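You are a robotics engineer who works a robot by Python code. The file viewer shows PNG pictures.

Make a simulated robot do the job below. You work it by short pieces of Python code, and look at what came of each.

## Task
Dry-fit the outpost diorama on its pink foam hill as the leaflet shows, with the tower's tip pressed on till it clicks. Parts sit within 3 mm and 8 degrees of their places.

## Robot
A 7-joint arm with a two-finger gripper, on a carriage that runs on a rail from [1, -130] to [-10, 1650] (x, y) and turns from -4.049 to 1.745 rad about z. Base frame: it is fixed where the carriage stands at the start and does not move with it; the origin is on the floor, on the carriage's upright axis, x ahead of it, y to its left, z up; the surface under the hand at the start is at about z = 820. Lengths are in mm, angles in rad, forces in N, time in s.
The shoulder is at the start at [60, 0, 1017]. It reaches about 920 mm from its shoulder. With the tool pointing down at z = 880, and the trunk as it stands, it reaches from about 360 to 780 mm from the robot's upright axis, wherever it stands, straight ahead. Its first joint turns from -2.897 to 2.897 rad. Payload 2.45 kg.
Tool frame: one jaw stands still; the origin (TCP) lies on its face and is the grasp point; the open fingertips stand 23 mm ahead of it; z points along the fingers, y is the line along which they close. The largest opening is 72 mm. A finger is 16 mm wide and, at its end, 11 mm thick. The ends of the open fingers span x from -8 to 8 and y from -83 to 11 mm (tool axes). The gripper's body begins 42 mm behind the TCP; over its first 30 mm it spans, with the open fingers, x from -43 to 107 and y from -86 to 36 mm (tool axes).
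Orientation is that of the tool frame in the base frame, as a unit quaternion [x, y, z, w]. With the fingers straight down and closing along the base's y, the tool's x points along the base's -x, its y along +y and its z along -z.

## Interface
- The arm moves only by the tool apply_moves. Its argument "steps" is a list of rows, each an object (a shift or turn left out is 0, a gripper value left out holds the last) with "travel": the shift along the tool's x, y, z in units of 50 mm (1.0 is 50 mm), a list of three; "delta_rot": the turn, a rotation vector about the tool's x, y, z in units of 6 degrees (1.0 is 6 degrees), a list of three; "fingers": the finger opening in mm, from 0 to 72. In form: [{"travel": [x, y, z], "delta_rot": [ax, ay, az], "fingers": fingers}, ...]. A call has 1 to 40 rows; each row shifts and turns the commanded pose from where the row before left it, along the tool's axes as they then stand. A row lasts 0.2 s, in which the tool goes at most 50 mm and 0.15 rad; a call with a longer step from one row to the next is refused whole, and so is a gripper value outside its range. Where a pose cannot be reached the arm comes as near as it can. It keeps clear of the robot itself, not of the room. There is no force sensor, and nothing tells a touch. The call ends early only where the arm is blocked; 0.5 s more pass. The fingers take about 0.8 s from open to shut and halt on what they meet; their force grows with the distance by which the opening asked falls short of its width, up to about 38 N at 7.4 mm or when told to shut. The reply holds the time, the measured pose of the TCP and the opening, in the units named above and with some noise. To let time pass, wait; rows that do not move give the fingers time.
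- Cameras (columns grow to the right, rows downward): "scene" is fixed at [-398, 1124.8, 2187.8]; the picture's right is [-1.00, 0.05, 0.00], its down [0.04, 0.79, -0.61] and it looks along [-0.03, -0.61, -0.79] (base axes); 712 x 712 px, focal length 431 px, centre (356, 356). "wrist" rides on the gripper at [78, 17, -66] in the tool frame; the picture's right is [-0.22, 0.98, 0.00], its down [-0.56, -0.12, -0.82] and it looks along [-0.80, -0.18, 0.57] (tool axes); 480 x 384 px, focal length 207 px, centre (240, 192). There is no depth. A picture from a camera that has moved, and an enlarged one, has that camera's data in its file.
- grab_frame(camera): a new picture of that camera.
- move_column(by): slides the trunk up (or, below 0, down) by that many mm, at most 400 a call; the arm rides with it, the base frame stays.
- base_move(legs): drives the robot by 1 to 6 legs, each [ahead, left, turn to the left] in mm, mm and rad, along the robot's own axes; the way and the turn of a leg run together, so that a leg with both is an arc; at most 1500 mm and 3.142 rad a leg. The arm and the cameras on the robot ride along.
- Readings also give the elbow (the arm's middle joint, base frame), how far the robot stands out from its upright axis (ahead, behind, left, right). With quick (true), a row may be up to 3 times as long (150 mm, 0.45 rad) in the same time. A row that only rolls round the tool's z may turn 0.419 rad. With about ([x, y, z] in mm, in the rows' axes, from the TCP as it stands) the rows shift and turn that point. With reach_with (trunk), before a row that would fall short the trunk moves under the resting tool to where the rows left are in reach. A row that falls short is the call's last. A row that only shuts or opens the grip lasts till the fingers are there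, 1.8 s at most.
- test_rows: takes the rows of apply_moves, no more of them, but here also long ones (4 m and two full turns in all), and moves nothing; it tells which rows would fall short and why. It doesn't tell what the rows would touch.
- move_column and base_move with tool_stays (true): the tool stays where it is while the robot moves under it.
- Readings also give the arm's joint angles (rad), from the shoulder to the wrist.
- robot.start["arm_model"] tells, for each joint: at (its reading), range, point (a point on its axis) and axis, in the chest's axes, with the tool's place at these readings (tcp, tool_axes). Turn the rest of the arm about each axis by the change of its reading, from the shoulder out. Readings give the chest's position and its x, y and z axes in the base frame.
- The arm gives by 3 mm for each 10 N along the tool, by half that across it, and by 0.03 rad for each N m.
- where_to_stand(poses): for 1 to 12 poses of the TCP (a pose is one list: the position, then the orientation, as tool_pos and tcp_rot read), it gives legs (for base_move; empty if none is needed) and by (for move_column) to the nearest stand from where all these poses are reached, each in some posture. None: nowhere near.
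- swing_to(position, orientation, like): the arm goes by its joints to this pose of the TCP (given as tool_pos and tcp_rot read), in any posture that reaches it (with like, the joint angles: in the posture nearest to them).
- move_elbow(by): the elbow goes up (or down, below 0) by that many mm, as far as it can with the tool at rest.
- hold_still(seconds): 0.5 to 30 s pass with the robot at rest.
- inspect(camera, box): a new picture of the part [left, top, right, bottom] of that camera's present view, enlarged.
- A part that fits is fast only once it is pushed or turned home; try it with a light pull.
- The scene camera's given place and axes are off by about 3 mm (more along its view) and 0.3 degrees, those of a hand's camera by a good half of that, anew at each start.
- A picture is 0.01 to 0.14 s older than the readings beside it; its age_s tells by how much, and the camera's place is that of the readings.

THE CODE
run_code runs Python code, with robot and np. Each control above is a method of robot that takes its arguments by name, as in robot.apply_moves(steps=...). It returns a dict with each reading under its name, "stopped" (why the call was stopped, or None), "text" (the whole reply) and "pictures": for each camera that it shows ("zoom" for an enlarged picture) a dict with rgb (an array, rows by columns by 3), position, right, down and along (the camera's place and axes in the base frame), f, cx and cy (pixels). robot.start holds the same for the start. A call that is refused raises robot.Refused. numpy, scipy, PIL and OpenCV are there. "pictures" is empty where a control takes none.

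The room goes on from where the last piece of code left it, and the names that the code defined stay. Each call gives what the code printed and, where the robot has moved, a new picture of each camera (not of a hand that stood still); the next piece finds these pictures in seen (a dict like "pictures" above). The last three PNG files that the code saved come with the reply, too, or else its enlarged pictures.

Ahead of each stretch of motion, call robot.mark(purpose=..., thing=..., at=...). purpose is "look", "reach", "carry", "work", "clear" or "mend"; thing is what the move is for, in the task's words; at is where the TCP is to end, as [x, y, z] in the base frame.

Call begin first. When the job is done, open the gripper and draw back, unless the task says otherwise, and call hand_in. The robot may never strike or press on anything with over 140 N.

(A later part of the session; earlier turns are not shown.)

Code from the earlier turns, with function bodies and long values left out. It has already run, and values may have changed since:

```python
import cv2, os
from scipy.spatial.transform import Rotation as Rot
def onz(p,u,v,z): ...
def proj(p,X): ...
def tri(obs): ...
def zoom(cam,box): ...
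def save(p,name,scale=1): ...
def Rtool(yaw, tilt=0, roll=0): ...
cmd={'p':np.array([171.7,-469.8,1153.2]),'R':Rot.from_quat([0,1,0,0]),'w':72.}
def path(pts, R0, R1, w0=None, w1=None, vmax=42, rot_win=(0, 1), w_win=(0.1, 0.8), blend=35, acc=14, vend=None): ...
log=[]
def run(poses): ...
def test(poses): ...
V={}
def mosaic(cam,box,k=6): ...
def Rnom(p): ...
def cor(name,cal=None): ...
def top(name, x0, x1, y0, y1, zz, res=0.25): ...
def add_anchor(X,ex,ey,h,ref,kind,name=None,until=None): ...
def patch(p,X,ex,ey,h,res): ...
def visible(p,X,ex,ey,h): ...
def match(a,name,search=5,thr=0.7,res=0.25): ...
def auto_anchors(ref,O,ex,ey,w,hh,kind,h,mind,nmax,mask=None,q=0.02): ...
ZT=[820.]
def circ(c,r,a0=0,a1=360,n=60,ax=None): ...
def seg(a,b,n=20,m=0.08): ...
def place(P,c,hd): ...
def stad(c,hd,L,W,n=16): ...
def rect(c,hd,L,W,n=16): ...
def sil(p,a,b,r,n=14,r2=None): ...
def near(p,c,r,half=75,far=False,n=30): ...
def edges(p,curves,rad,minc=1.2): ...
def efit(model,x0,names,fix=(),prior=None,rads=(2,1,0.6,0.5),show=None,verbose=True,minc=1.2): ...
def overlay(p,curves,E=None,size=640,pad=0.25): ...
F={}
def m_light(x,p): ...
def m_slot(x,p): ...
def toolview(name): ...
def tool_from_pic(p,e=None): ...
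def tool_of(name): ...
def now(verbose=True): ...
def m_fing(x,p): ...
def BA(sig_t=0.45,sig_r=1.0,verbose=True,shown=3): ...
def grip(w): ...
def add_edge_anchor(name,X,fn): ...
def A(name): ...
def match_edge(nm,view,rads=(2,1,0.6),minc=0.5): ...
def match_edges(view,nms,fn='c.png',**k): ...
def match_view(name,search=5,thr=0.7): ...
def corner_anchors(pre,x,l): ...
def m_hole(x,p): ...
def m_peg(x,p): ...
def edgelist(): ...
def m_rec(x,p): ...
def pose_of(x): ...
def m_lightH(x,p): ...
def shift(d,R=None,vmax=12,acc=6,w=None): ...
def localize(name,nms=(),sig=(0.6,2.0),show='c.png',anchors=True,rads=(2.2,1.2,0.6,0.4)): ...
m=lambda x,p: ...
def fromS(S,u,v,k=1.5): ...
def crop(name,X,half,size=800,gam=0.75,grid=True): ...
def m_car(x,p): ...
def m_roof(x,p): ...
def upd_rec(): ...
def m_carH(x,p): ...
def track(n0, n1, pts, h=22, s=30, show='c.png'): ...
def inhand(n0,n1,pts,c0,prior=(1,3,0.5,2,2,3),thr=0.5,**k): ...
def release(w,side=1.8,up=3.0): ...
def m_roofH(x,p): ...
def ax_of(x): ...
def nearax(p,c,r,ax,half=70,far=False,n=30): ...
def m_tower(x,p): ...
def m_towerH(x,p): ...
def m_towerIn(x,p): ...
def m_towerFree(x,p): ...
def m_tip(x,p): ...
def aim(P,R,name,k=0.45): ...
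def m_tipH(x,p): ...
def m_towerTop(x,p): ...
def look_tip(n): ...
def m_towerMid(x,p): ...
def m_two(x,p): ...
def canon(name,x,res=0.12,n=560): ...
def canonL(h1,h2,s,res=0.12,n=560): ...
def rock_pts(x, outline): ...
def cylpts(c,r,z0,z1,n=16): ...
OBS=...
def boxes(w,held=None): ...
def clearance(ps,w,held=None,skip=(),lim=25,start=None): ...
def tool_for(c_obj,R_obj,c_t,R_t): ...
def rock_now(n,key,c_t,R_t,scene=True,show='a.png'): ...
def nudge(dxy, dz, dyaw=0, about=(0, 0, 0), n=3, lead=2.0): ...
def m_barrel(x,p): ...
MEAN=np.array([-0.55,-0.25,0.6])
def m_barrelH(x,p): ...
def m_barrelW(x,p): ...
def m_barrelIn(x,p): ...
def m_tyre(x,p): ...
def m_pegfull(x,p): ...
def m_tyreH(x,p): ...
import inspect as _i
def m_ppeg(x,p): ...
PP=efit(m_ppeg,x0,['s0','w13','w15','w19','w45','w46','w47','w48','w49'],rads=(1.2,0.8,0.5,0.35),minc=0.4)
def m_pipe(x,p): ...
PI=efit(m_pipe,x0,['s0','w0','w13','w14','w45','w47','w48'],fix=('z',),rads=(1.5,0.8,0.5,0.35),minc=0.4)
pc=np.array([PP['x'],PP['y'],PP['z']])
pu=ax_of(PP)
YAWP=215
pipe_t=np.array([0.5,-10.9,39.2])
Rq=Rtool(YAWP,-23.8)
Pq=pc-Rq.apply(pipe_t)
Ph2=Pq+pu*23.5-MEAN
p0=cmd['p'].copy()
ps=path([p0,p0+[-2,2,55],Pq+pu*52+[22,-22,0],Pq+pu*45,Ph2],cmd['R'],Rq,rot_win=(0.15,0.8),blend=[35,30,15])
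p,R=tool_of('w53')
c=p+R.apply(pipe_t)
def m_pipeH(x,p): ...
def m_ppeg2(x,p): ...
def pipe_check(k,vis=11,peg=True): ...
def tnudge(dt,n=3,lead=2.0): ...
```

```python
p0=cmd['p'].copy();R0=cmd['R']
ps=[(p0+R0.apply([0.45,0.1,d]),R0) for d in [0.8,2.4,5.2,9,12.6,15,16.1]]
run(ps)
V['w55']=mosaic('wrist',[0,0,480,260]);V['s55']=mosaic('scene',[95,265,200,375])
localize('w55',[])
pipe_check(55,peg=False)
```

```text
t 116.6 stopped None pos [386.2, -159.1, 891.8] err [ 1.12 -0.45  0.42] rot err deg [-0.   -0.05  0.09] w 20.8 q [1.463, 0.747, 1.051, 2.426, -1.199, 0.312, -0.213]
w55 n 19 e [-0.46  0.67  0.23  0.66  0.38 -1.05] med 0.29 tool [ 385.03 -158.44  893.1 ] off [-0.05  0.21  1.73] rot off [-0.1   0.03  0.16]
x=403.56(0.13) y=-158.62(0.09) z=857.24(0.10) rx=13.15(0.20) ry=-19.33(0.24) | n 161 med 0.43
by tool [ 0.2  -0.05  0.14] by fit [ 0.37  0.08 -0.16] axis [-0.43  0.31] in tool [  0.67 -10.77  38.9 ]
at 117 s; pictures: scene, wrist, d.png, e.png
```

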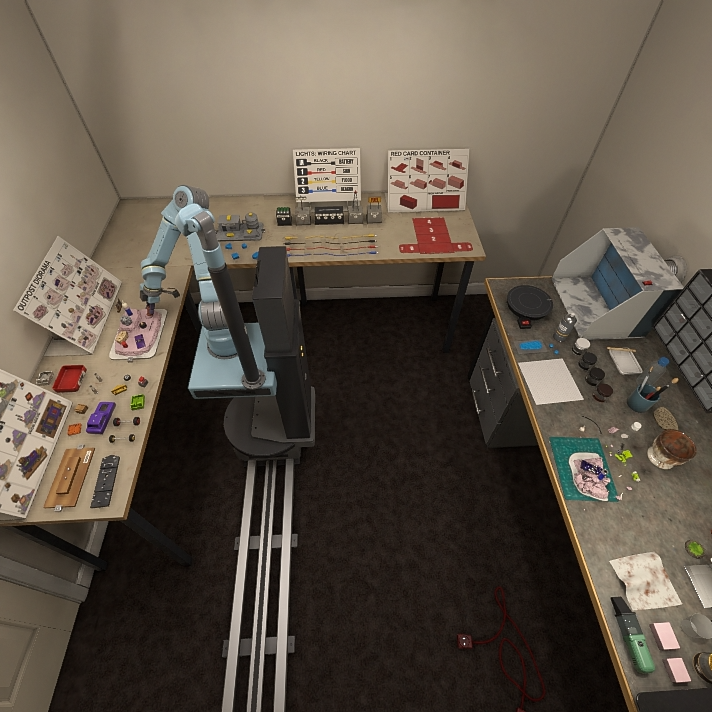

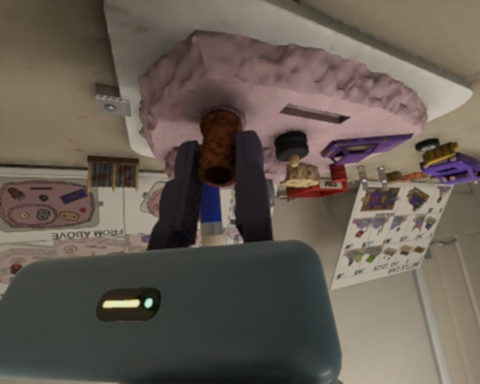

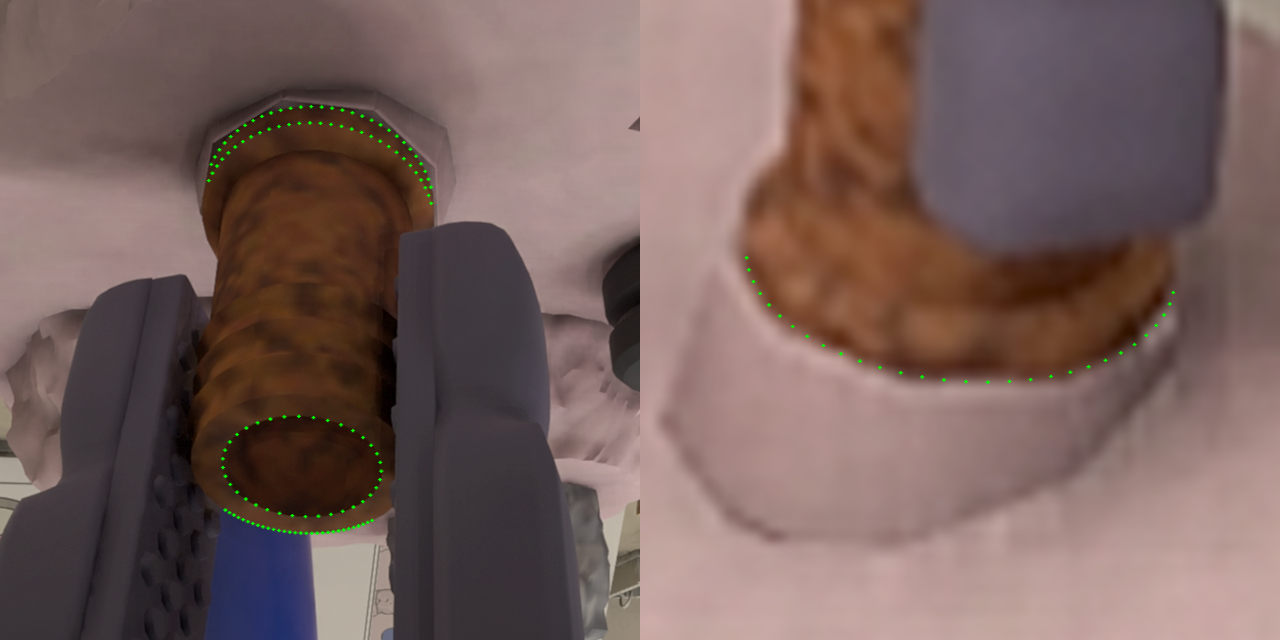

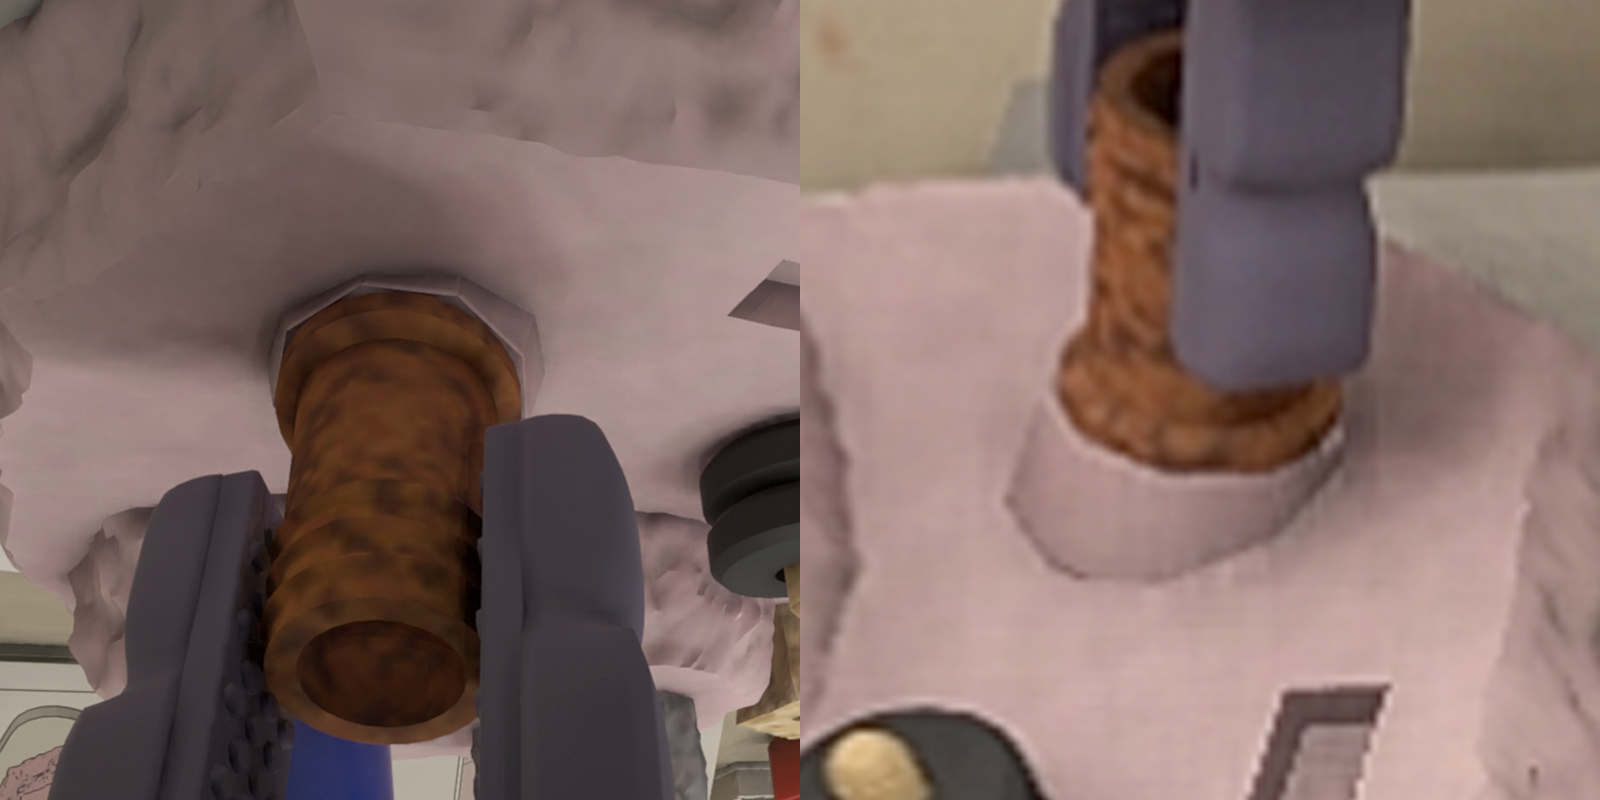

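```python
BA(sig_t=0.6,sig_r=1.5)
X=np.array([565,-237,838.])
cf={n:crop(n,X,42,640) for n in ['s55','w0','w13','w50','w53','w55']}
ims=[]
for n,c in cf.items():
    im=c['rgb'].copy();cv2.putText(im,n,(5,20),0,0.7,(255,255,255),2);ims.append(im)
save(np.vstack([np.hstack(ims[i:i+3]) for i in (0,3)]),'c.png')
Z1=zoom('wrist',[0,170,80,234]);save(np.rot90(Z1['rgb'],2).copy(),'a.png',2)
```

```text
cost 1540 n 4127 scene [-0.64 -1.97 -2.7  -0.28  2.72 -3.24] wrist [ 1.03  0.13 -0.53 -0.24 -0.67 -0.4 ] zt 821.27
  w53 33 med px 0.11 p90 1.31 [-0.05 -0.47 -1.34  0.   -0.77 -0.6 ]
  w54 25 med px 0.12 p90 0.60 [ 0.67 -0.14 -0.15  0.1  -1.64 -0.17]
  w55 19 med px 0.13 p90 0.87 [-0.37  0.55  0.27  0.7   0.4  -0.81]
at 117 s; pictures: c.png, a.png
```

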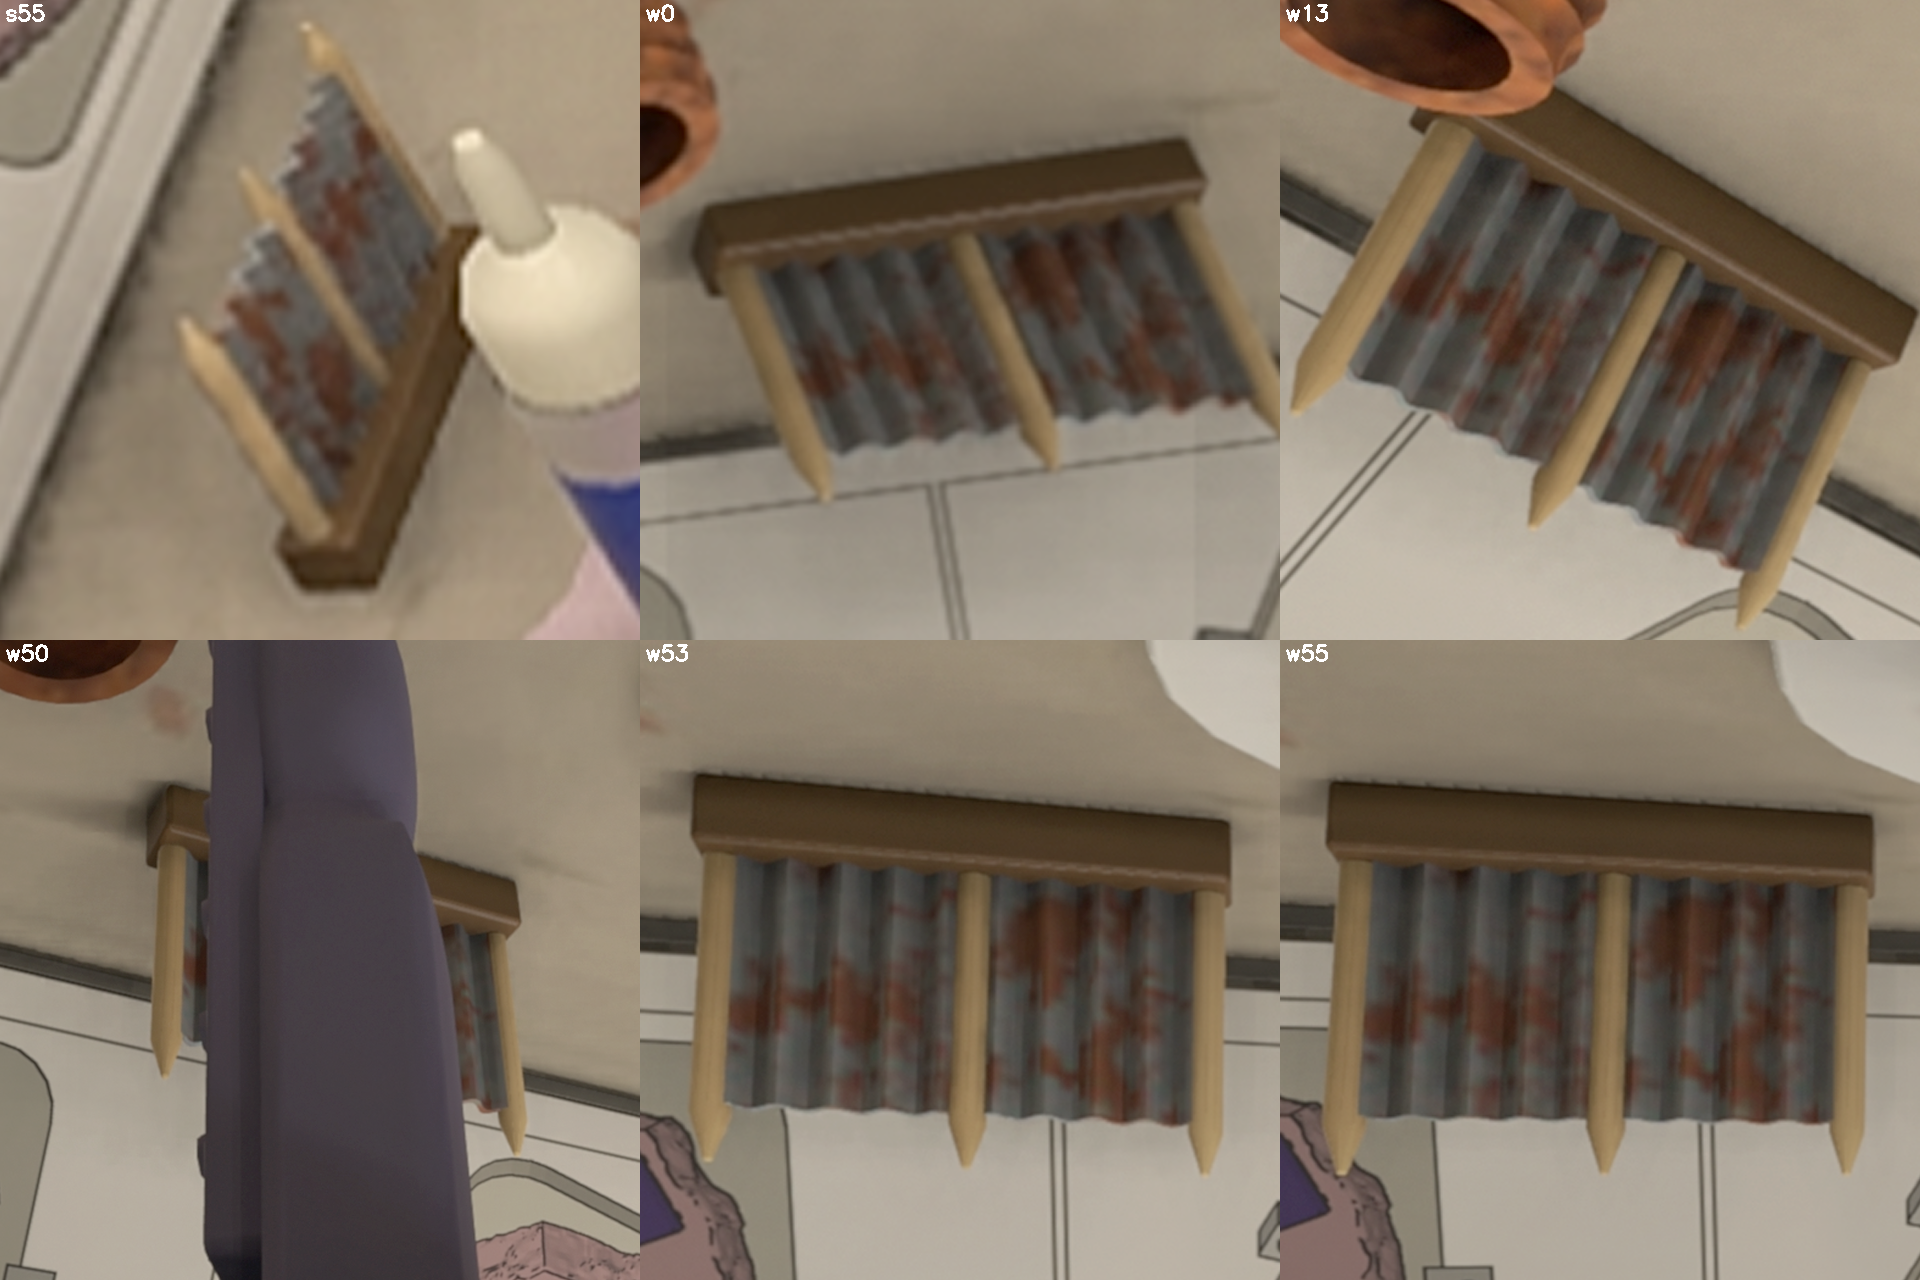

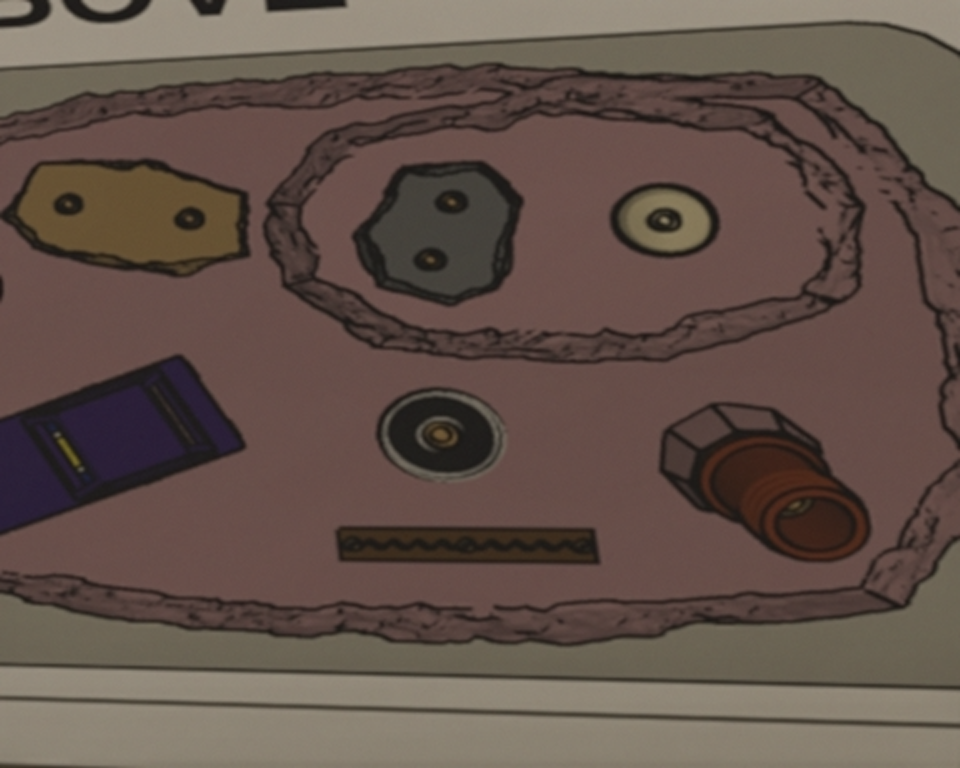

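```python
t1=tri([(cf['s55'],184,320),(cf['w13'],1742-1280,630),(cf['w50'],520,1152-640),(cf['w53'],1205-640,1173-640),(cf['w55'],1847-1280,1173-640)])
t2=tri([(cf['s55'],245,170),(cf['w0'],1055-640,468),(cf['w13'],1533-1280,527),(cf['w53'],966-640,1166-640),(cf['w55'],1604-1280,1172-640)])
t3=tri([(cf['s55'],306,26),(cf['w0'],828-640,500),(cf['w13'],1295-1280,412),(cf['w50'],164,1076-640),(cf['w53'],708-640,1160-640),(cf['w55'],1341-1280,1173-640)])
for t in (t1,t2,t3): print(t[0],np.round(t[1],2))
d=t1[0]-t3[0];hd=np.degrees(np.arctan2(d[1],d[0]));print(hd,np.linalg.norm(d))
def m_fence(x,p):
    c,Q=pose_of(x);T=lambda P:Q.apply(P)+c
    cam=Q.inv().apply(p['position']-c);sy=np.sign(cam[1]);sx=np.sign(cam[0]);L,W,H=x['L']/2,x['W']/2,x['H']
    o=[T(seg([-L,sy*W,0],[L,sy*W,0],24))]
    o.append(T(seg([-sx*L,sy*W,0],[-sx*L,sy*W,H],8,0.2)))
    if abs(cam[0])>L+20:
        o+=[T(seg([sx*L,-W,0],[sx*L,W,0],8,0.2)),T(seg([sx*L,-W*sy,0],[sx*L,-W*sy,H],8,0.2))]
    else: o.append(T(seg([sx*L,sy*W,0],[sx*L,sy*W,H],8,0.2)))
    for k in(-1,1):
        a,b=T([k*x['s'],0,H+3]),T([k*x['s'],0,x['hp']]);S=sil(p,a,b,x['r'],12)
        j=int(np.argmax([k*Q.inv().apply(q[0]-c)[0] for q in S]));o.append(S[j])
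    return o
c=(t1[0]+t2[0]+t3[0])/3
x0=dict(x=c[0],y=c[1],z=ZT[0],hd=hd,L=51.5,W=9,H=7,s=np.linalg.norm(d)/2,r=1.8,hp=30)
FE=efit(m_fence,x0,['s0','w0','w13','w53','w54','w55'],fix=('z','hp','H'),rads=(1.5,0.8,0.5,0.35),minc=0.4)
ims=[overlay(cor(n),m_fence(FE,cor(n)),edges(cor(n),m_fence(FE,cor(n)),0.35,0.4)) for n in ['s0','w0','w13','w53','w54','w55']]
save(np.vstack([np.hstack(ims[:3]),np.hstack(ims[3:])]),'b.png')
print([A('slot%d'%i)['X'] for i in range(4)])
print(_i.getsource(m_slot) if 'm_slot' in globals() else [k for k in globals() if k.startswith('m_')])
```

```text
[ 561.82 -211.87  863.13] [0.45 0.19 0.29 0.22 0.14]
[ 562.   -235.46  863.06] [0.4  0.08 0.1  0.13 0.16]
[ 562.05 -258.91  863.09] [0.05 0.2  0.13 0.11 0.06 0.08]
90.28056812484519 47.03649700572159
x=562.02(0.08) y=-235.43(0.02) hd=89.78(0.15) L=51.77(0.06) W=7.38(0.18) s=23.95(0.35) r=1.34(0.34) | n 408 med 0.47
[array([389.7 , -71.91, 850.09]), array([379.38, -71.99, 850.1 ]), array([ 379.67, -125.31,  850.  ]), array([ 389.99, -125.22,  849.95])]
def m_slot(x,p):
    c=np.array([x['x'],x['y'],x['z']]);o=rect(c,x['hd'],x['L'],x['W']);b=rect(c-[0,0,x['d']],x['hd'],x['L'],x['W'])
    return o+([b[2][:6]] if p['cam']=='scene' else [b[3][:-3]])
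at 117 s; pictures: b.png
```

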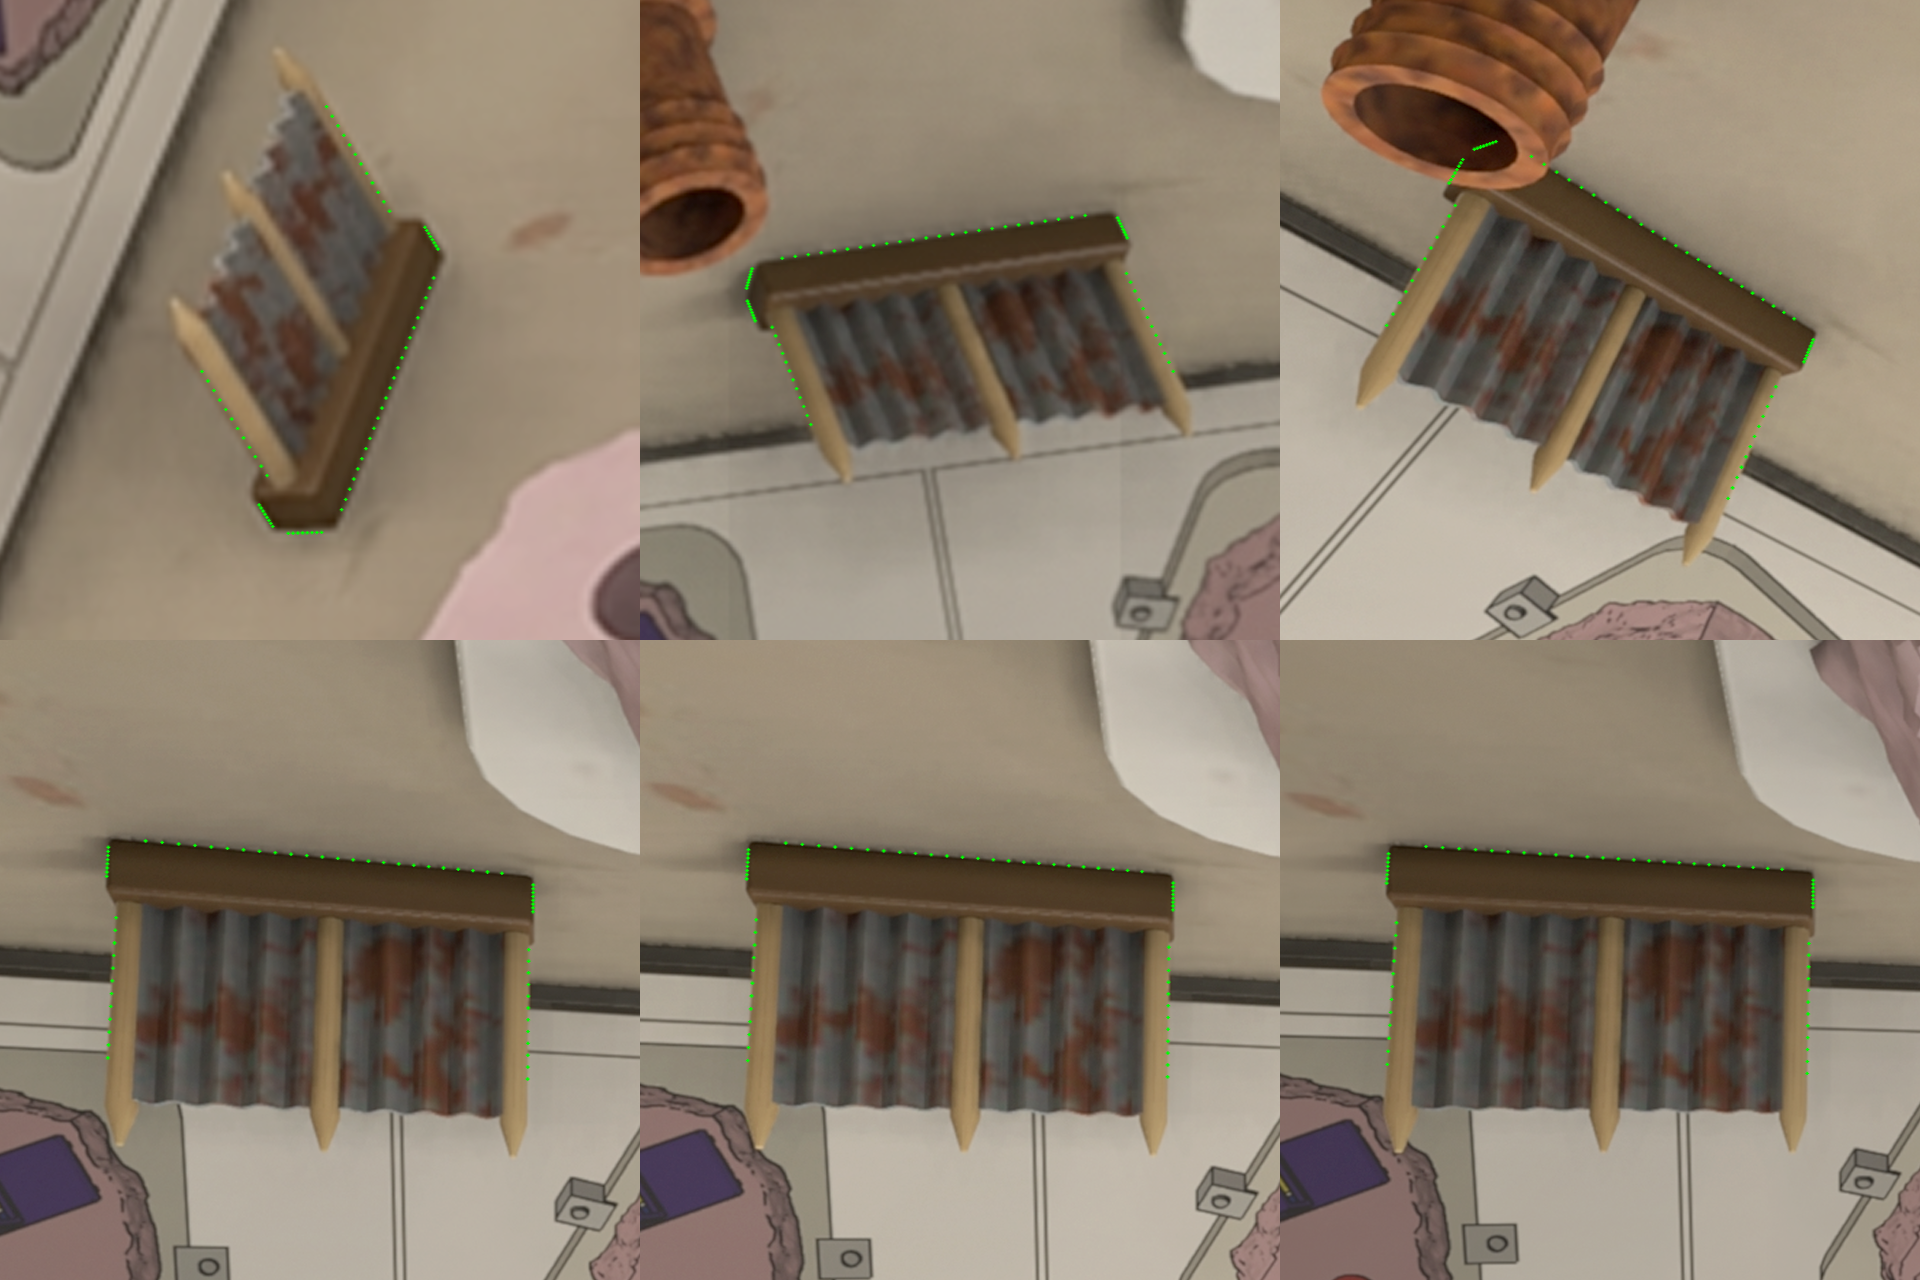

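```python
F['fence']=FE
am=robot.start['arm_model'];print(am.keys() if isinstance(am,dict) else am)
r=[l[1] for l in log if abs(l[1]['tool_pos'][0]-497.8)<0.05][-1]
print({k:v for k,v in r.items() if k not in('text',)})
OBS['pipe']=np.vstack([circ(pc+pu*h,11.6 if h>3 else 13,0,360,20,pu) for h in np.linspace(0,38,12)])
OBS['fence']=np.array([[FE['x']+a,FE['y']+b,z_] for b in np.linspace(-25.3,25.3,20) for a in(-1.8,1.8) for z_ in np.linspace(828,863,8)])
print(OBS['tower'].min(0),OBS['tower'].max(0),OBS['leaflet'].min(0),OBS['leaflet'].max(0))
Rf=Rtool(180);Pf=np.array([FE['x'],FE['y']+25.3+1.6,861.])
Ph=Pf+[0,0,33]-MEAN
p0=cmd['p'].copy();R0=cmd['R']
rel=[(p0+R0.apply([0,1.8,-0.6]),R0),(p0+R0.apply([0,3,-2.5]),R0)]
ps=path([rel[-1][0],p0+R0.apply([0,3,-52]),[450,-216,950],Ph+[-14,-2,32],Ph],R0,Rf,rot_win=(0.15,0.8),blend=[22,45,25],w1=59,w_win=(0.25,1))
clearance(rel+ps,29,lim=30)
clearance([(Pf,Rf)],59,lim=45,start=(Ph,Rf))
print(len(ps));test(rel+ps+[(Pf,Rf)])
```

```text
dict_keys(['at', 'range', 'point', 'axis', 'slides', 'tcp', 'tool_axes'])
{'stopped': None, 'time': 110.5, 'tool_pos': [497.8, -278.1, 859.2], 'tcp_rot': [-0.301, 0.954, -0.001, 0.002], 'grip_width': 33.0, 'joint angles': [1.141, 0.962, 0.888, 1.794, -1.243, 1.035, -0.679], 'elbow': [227.4, -304.1, 1227.2], "joints allow a turn about the tool's z of": [6.283, -2.269], 'trunk travel left (down, up)': [-500.0, 90.0], 'robot x, y, heading': [1.9, -2.0, -0.005], 'stands out': [561.0, 228.0, 1861.0, 380.0], 'chest position': [1.0, 0.6, 1016.5], 'chest axes': [[1.0, 0.0, 0.0], [0.0, 1.0, 0.0], [0.0, 0.0, 1.0]]}
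[ 465.62 -158.64  872.  ] [ 485.8  -138.36  952.5 ] [ 598.66 -399.1   828.49] [ 748.78   21.   1088.4 ]
{('tower', 'cam'): 18.9, ('pipe', 'fix'): 0.0, ('pipe', 'mov'): 3.8, ('fence', 'fix'): 7.6, ('fence', 'mov'): 9.9, ('pegs', 'fix'): 4.1, ('pegs', 'mov'): 8.4, ('upper', 'mov'): 23.7, ('hill', 'fix'): 17.2, ('hill', 'mov'): 17.2}
{('tower', 'flange'): 43.0, ('tower', 'cam'): 12.8, ('tower', 'arm'): 20.7, ('leaflet', 'fix'): 30.3, ('leaflet', 'mov'): 30.3, ('leaflet', 'motor'): 31.8, ('fence', 'fix'): 1.6, ('fence', 'mov'): 6.6, ('fence', 'body'): 40.0, ('fence', 'motor'): 43.9, ('upper', 'cam'): 43.0}
11
every row is in reach
at 117 s; pictures: scene, wrist
```

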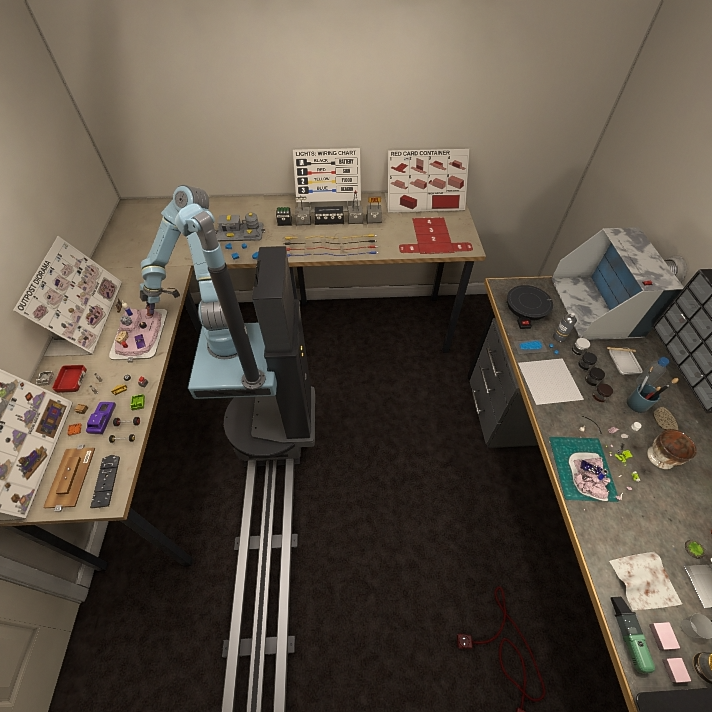

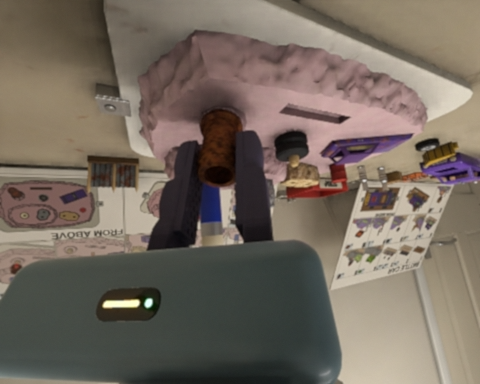

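```python
def fk(q,chest=np.array([1,0.6,1016.5])):
    P=np.array(am['point'],float);Ax=np.array(am['axis'],float);T=np.array(am['tcp'],float);Rt=np.array(am['tool_axes'],float)
    P=P.copy();Ax=Ax.copy()
    for i in range(7):
        Q=Rot.from_rotvec(Ax[i]*(q[i]-am['at'][i]));o=P[i].copy()
        P[i+1:]=Q.apply(P[i+1:]-o)+o if i<6 else P[i+1:];Ax[i+1:]=Q.apply(Ax[i+1:]) if i<6 else Ax[i+1:]
        T=Q.apply(T-o)+o;Rt=Q.apply(Rt)
    return P+chest,Ax,T+chest,Rt
P_,A_,T_,R_=fk(r['joint angles']);print(np.c_[P_,A_],T_)
im=mosaic('scene',[125,245,195,320]);V['stmp']=im;p=cor('stmp');P,R=tool_of('w55')
o=cv2.resize(im['rgb'],None,fx=3,fy=3,interpolation=cv2.INTER_CUBIC)
for b,(lo,hi) in boxes(21).items():
    if b not in('cam','arm','body','motor'): continue
    C=np.array([[(lo,hi)[i][0],(lo,hi)[j][1],(lo,hi)[k][2]] for i in(0,1) for j in(0,1) for k in(0,1)],float);uv=proj(p,P+R.apply(C))*3
    for a in range(8):
        for m in(1,2,4):
            if not a&m: cv2.line(o,tuple(int(v) for v in uv[a]),tuple(int(v) for v in uv[a|m]),(0,255,0),1)
save(o,'a.png');del V['stmp']
im=crop('s51',[440,-310,930],110,1000);save(im,'b.png')
```

```text
[[  61.      0.6   848.1     0.      0.     -1.  ]
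 [  61.      0.6  1016.5     0.91    0.42    0.  ]
 [ 102.59  -90.16 1086.16    0.34   -0.75    0.57]
 [ 232.48 -302.16 1228.86    0.39    0.67    0.64]
 [ 331.22 -313.42 1180.37    0.76    0.16   -0.63]
 [ 498.45 -278.1  1041.24    0.06    0.86   -0.5 ]
 [ 498.63 -278.25  971.24    0.     -0.     -1.  ]] [ 498.89 -278.48  859.64]
at 117 s; pictures: a.png, b.png
```

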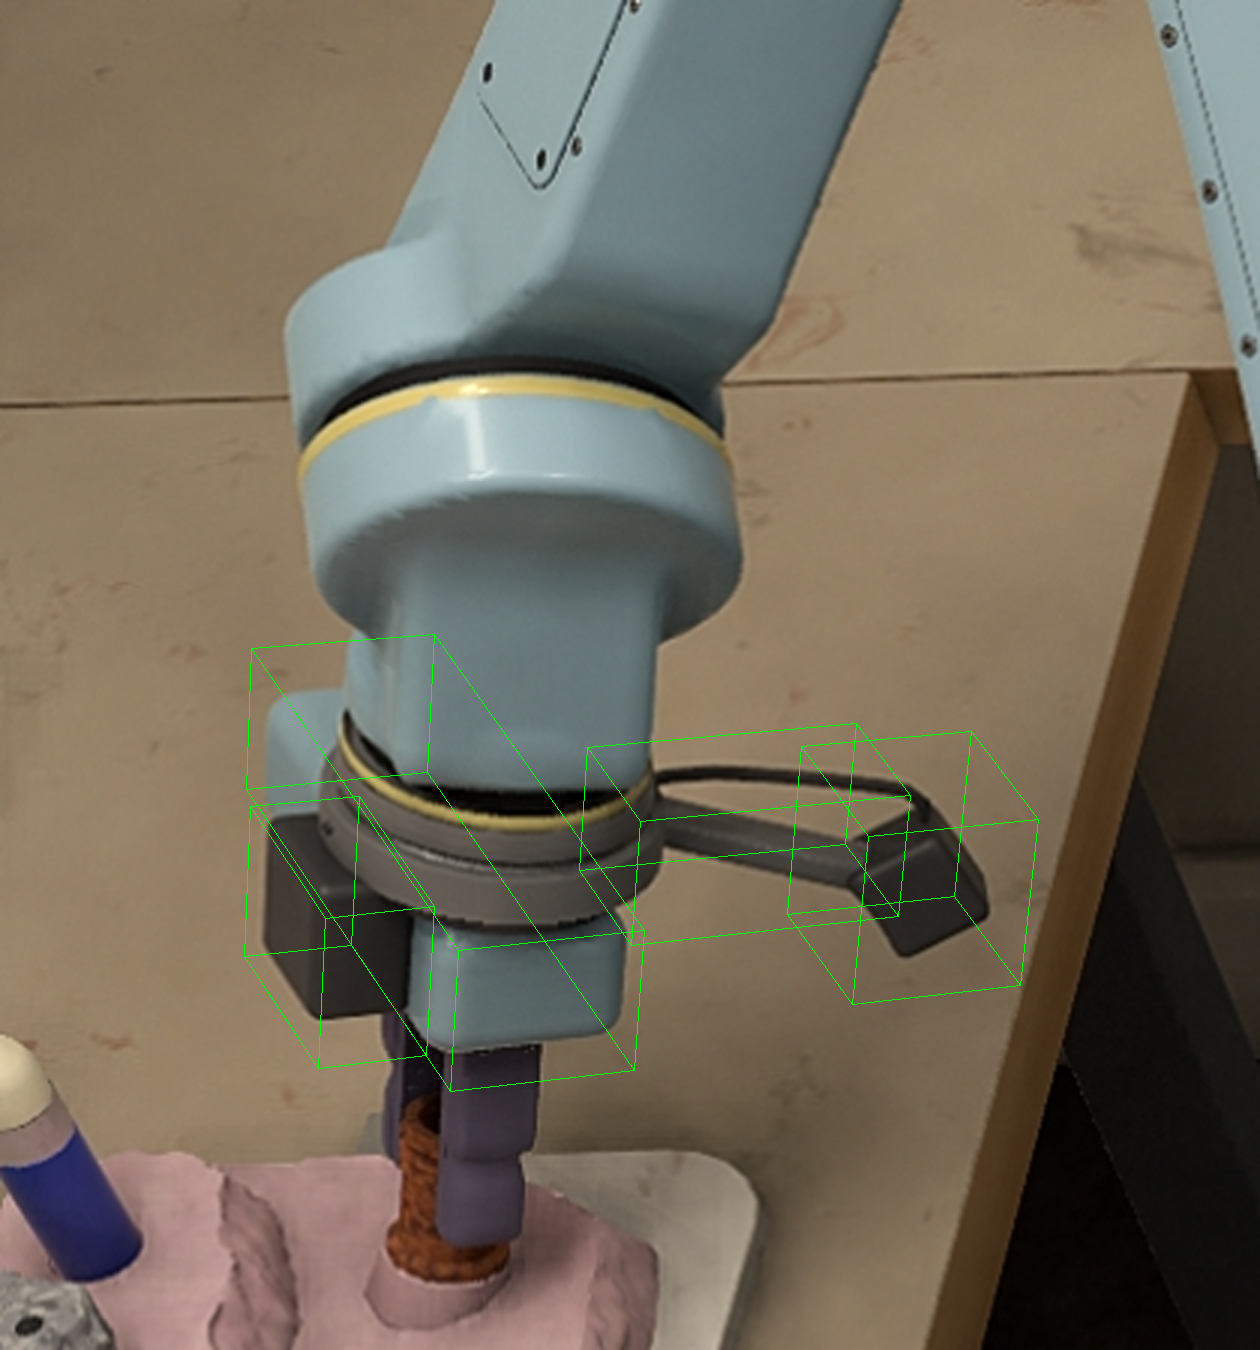

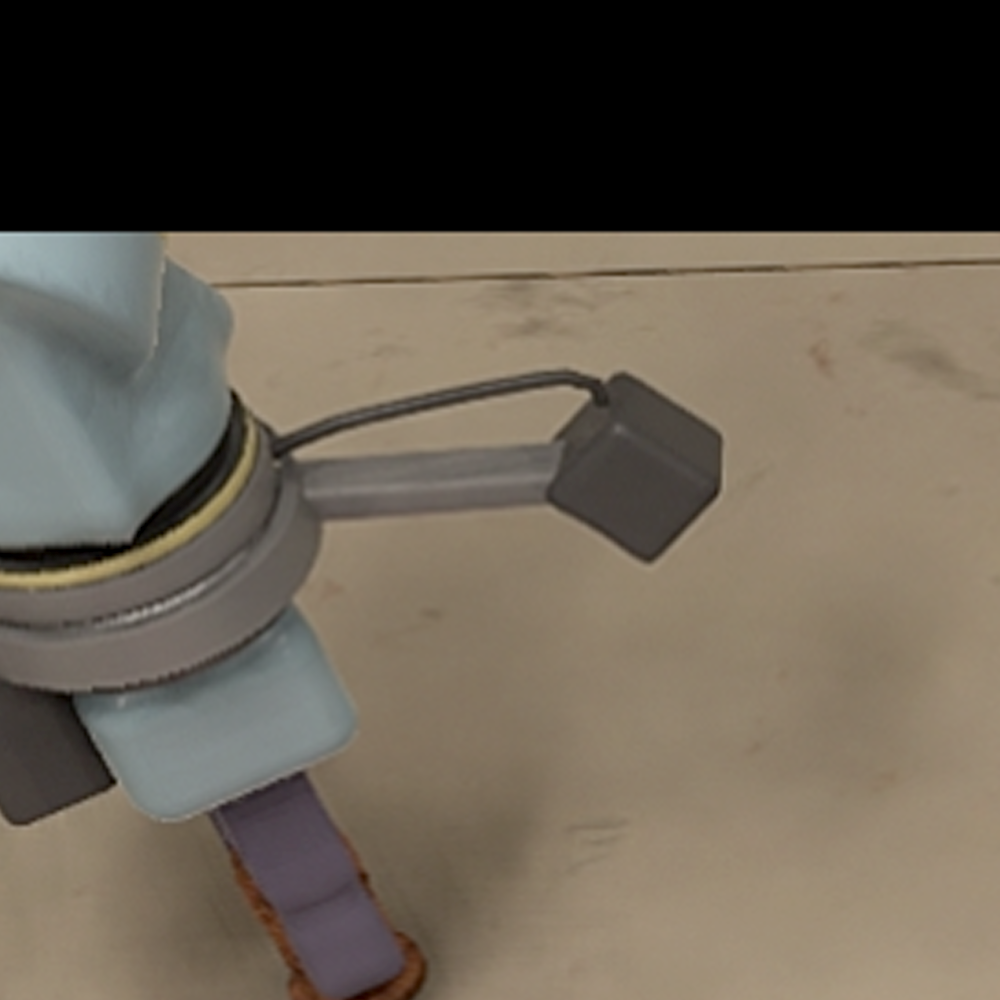

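```python
robot.mark(purpose='clear',thing='pipe',at=[float(v) for v in p0+R0.apply([0,3,-40])])
grip(29)
robot.mark(purpose='reach',thing='fence',at=[float(v) for v in Pf])
run(rel+ps)
V['w56']=mosaic('wrist',[0,0,480,260]);V['s56']=mosaic('scene',[95,265,200,375])
localize('w56',[])
x=efit(m_fence,dict(FE),['w56','s0','w0','w13','w53'],fix=('z','hp','H'),rads=(1.2,0.8,0.5,0.35),minc=0.4)
save(overlay(cor('w56'),m_fence(x,cor('w56')),edges(cor('w56'),m_fence(x,cor('w56')),0.35,0.4)),'d.png',1.5)
p,R=tool_of('w56');print('fence in tool',R.inv().apply(np.array([x['x'],x['y'],x['z']])-p))
save(crop('s56',[430,-130,880],90,1000),'e.png')
```

```text
grip 28.8 None t 117.2
t 120.4 stopped None pos [563.3, -206.7, 894.6] err [0.73 1.58 1.2 ] rot err deg [-0.11 -0.23 -0.11] w 59.0 q [0.909, 0.904, 0.833, 1.684, -1.107, 1.087, -0.044]
w56 n 26 e [ 0.01 -1.07 -0.17  0.58  1.13  0.21] med 0.29 tool [ 562.55 -206.92  894.65] off [-0.02  1.37  1.25] rot off [-0.07 -0.07 -0.12]
x=562.05(0.07) y=-235.42(0.03) hd=89.51(0.13) L=51.70(0.08) W=7.63(0.15) s=23.59(0.42) r=1.73(0.38) | n 351 med 0.61
fence in tool [  0.54 -28.41  73.42]
at 120 s; pictures: scene, wrist, d.png, e.png
```

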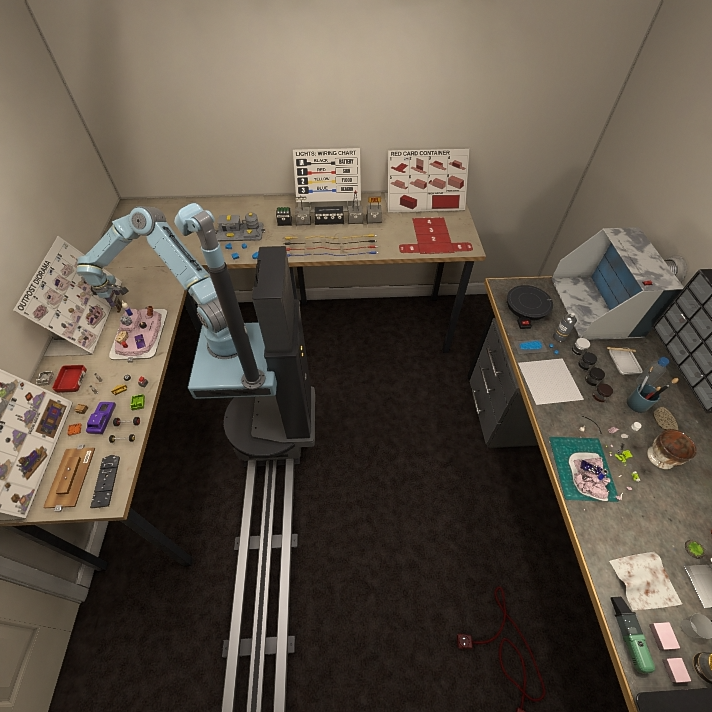

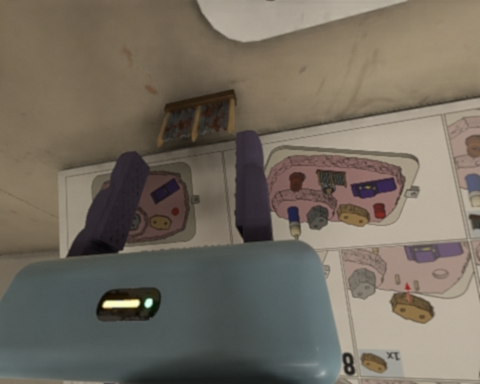

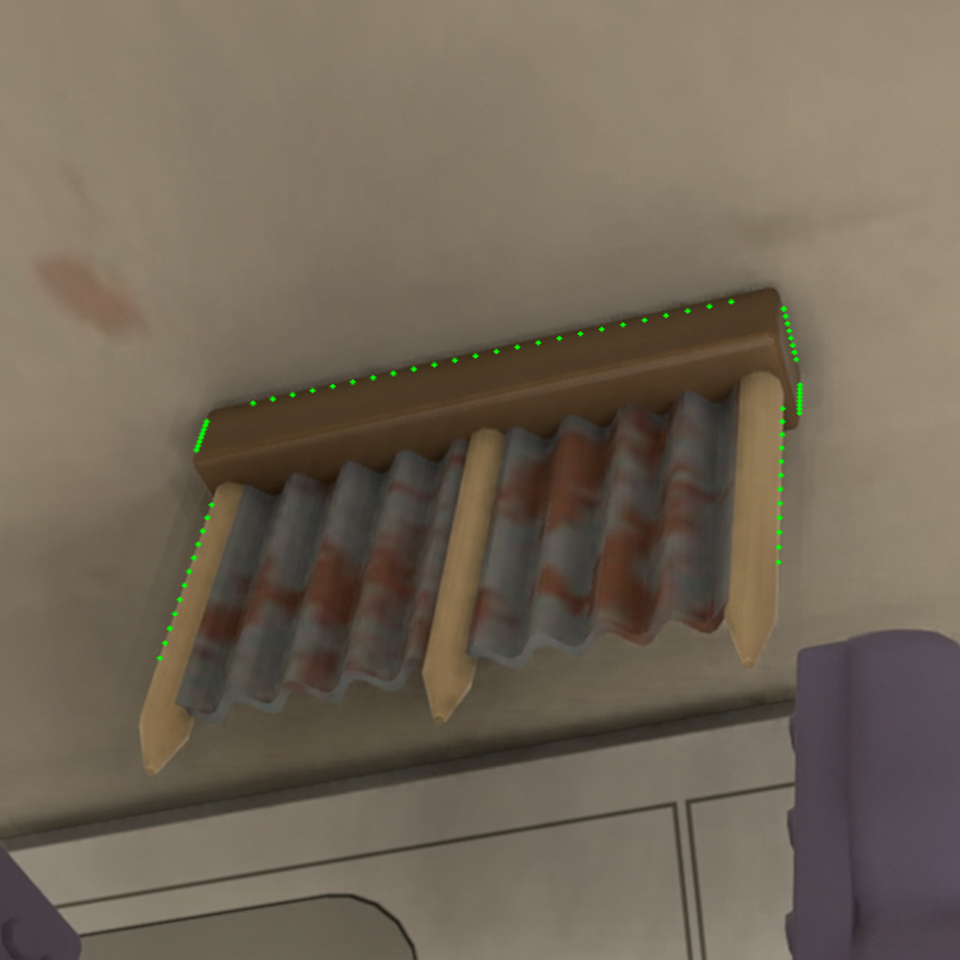

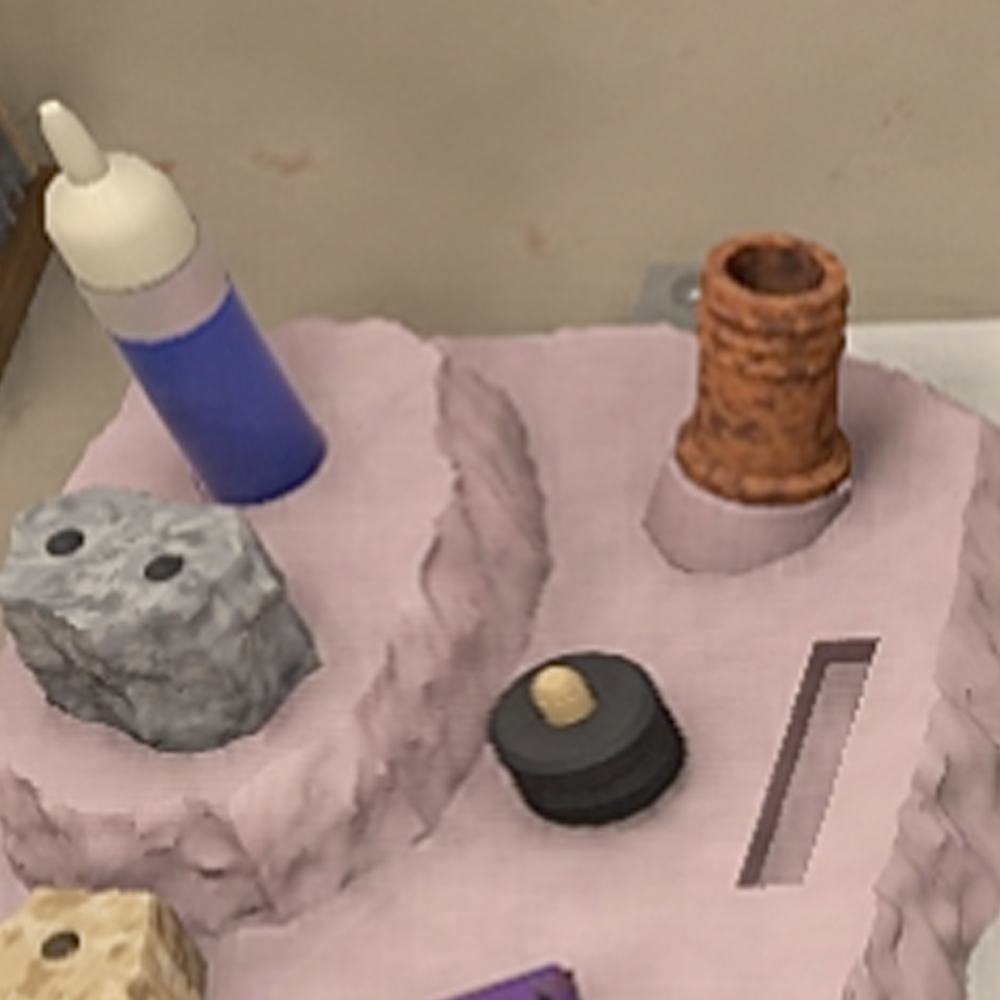

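```python
a=top('w56',550,574,-266,-205,857.0,0.05)
b=top('w56',550,574,-266,-205,828.2,0.05)
Z=zoom('wrist',[100,162,180,226])
g=lambda im:(255*(np.clip(im/255.*1.6,0,1))**0.8).astype(np.uint8)
save(np.vstack([g(a),g(b)]),'a.png')
c=crop('w55',onz(cor('w55'),*(np.array([41,188])*6),835),14,1000) 
save(g(np.rot90(c['rgb'],2).copy()),'b.png')
Z=zoom('wrist',[292,150,372,214]);save(g(np.rot90(Z['rgb'],2).copy()),'c.png',2.5)
```

```text
at 120 s; pictures: a.png, b.png, c.png
```

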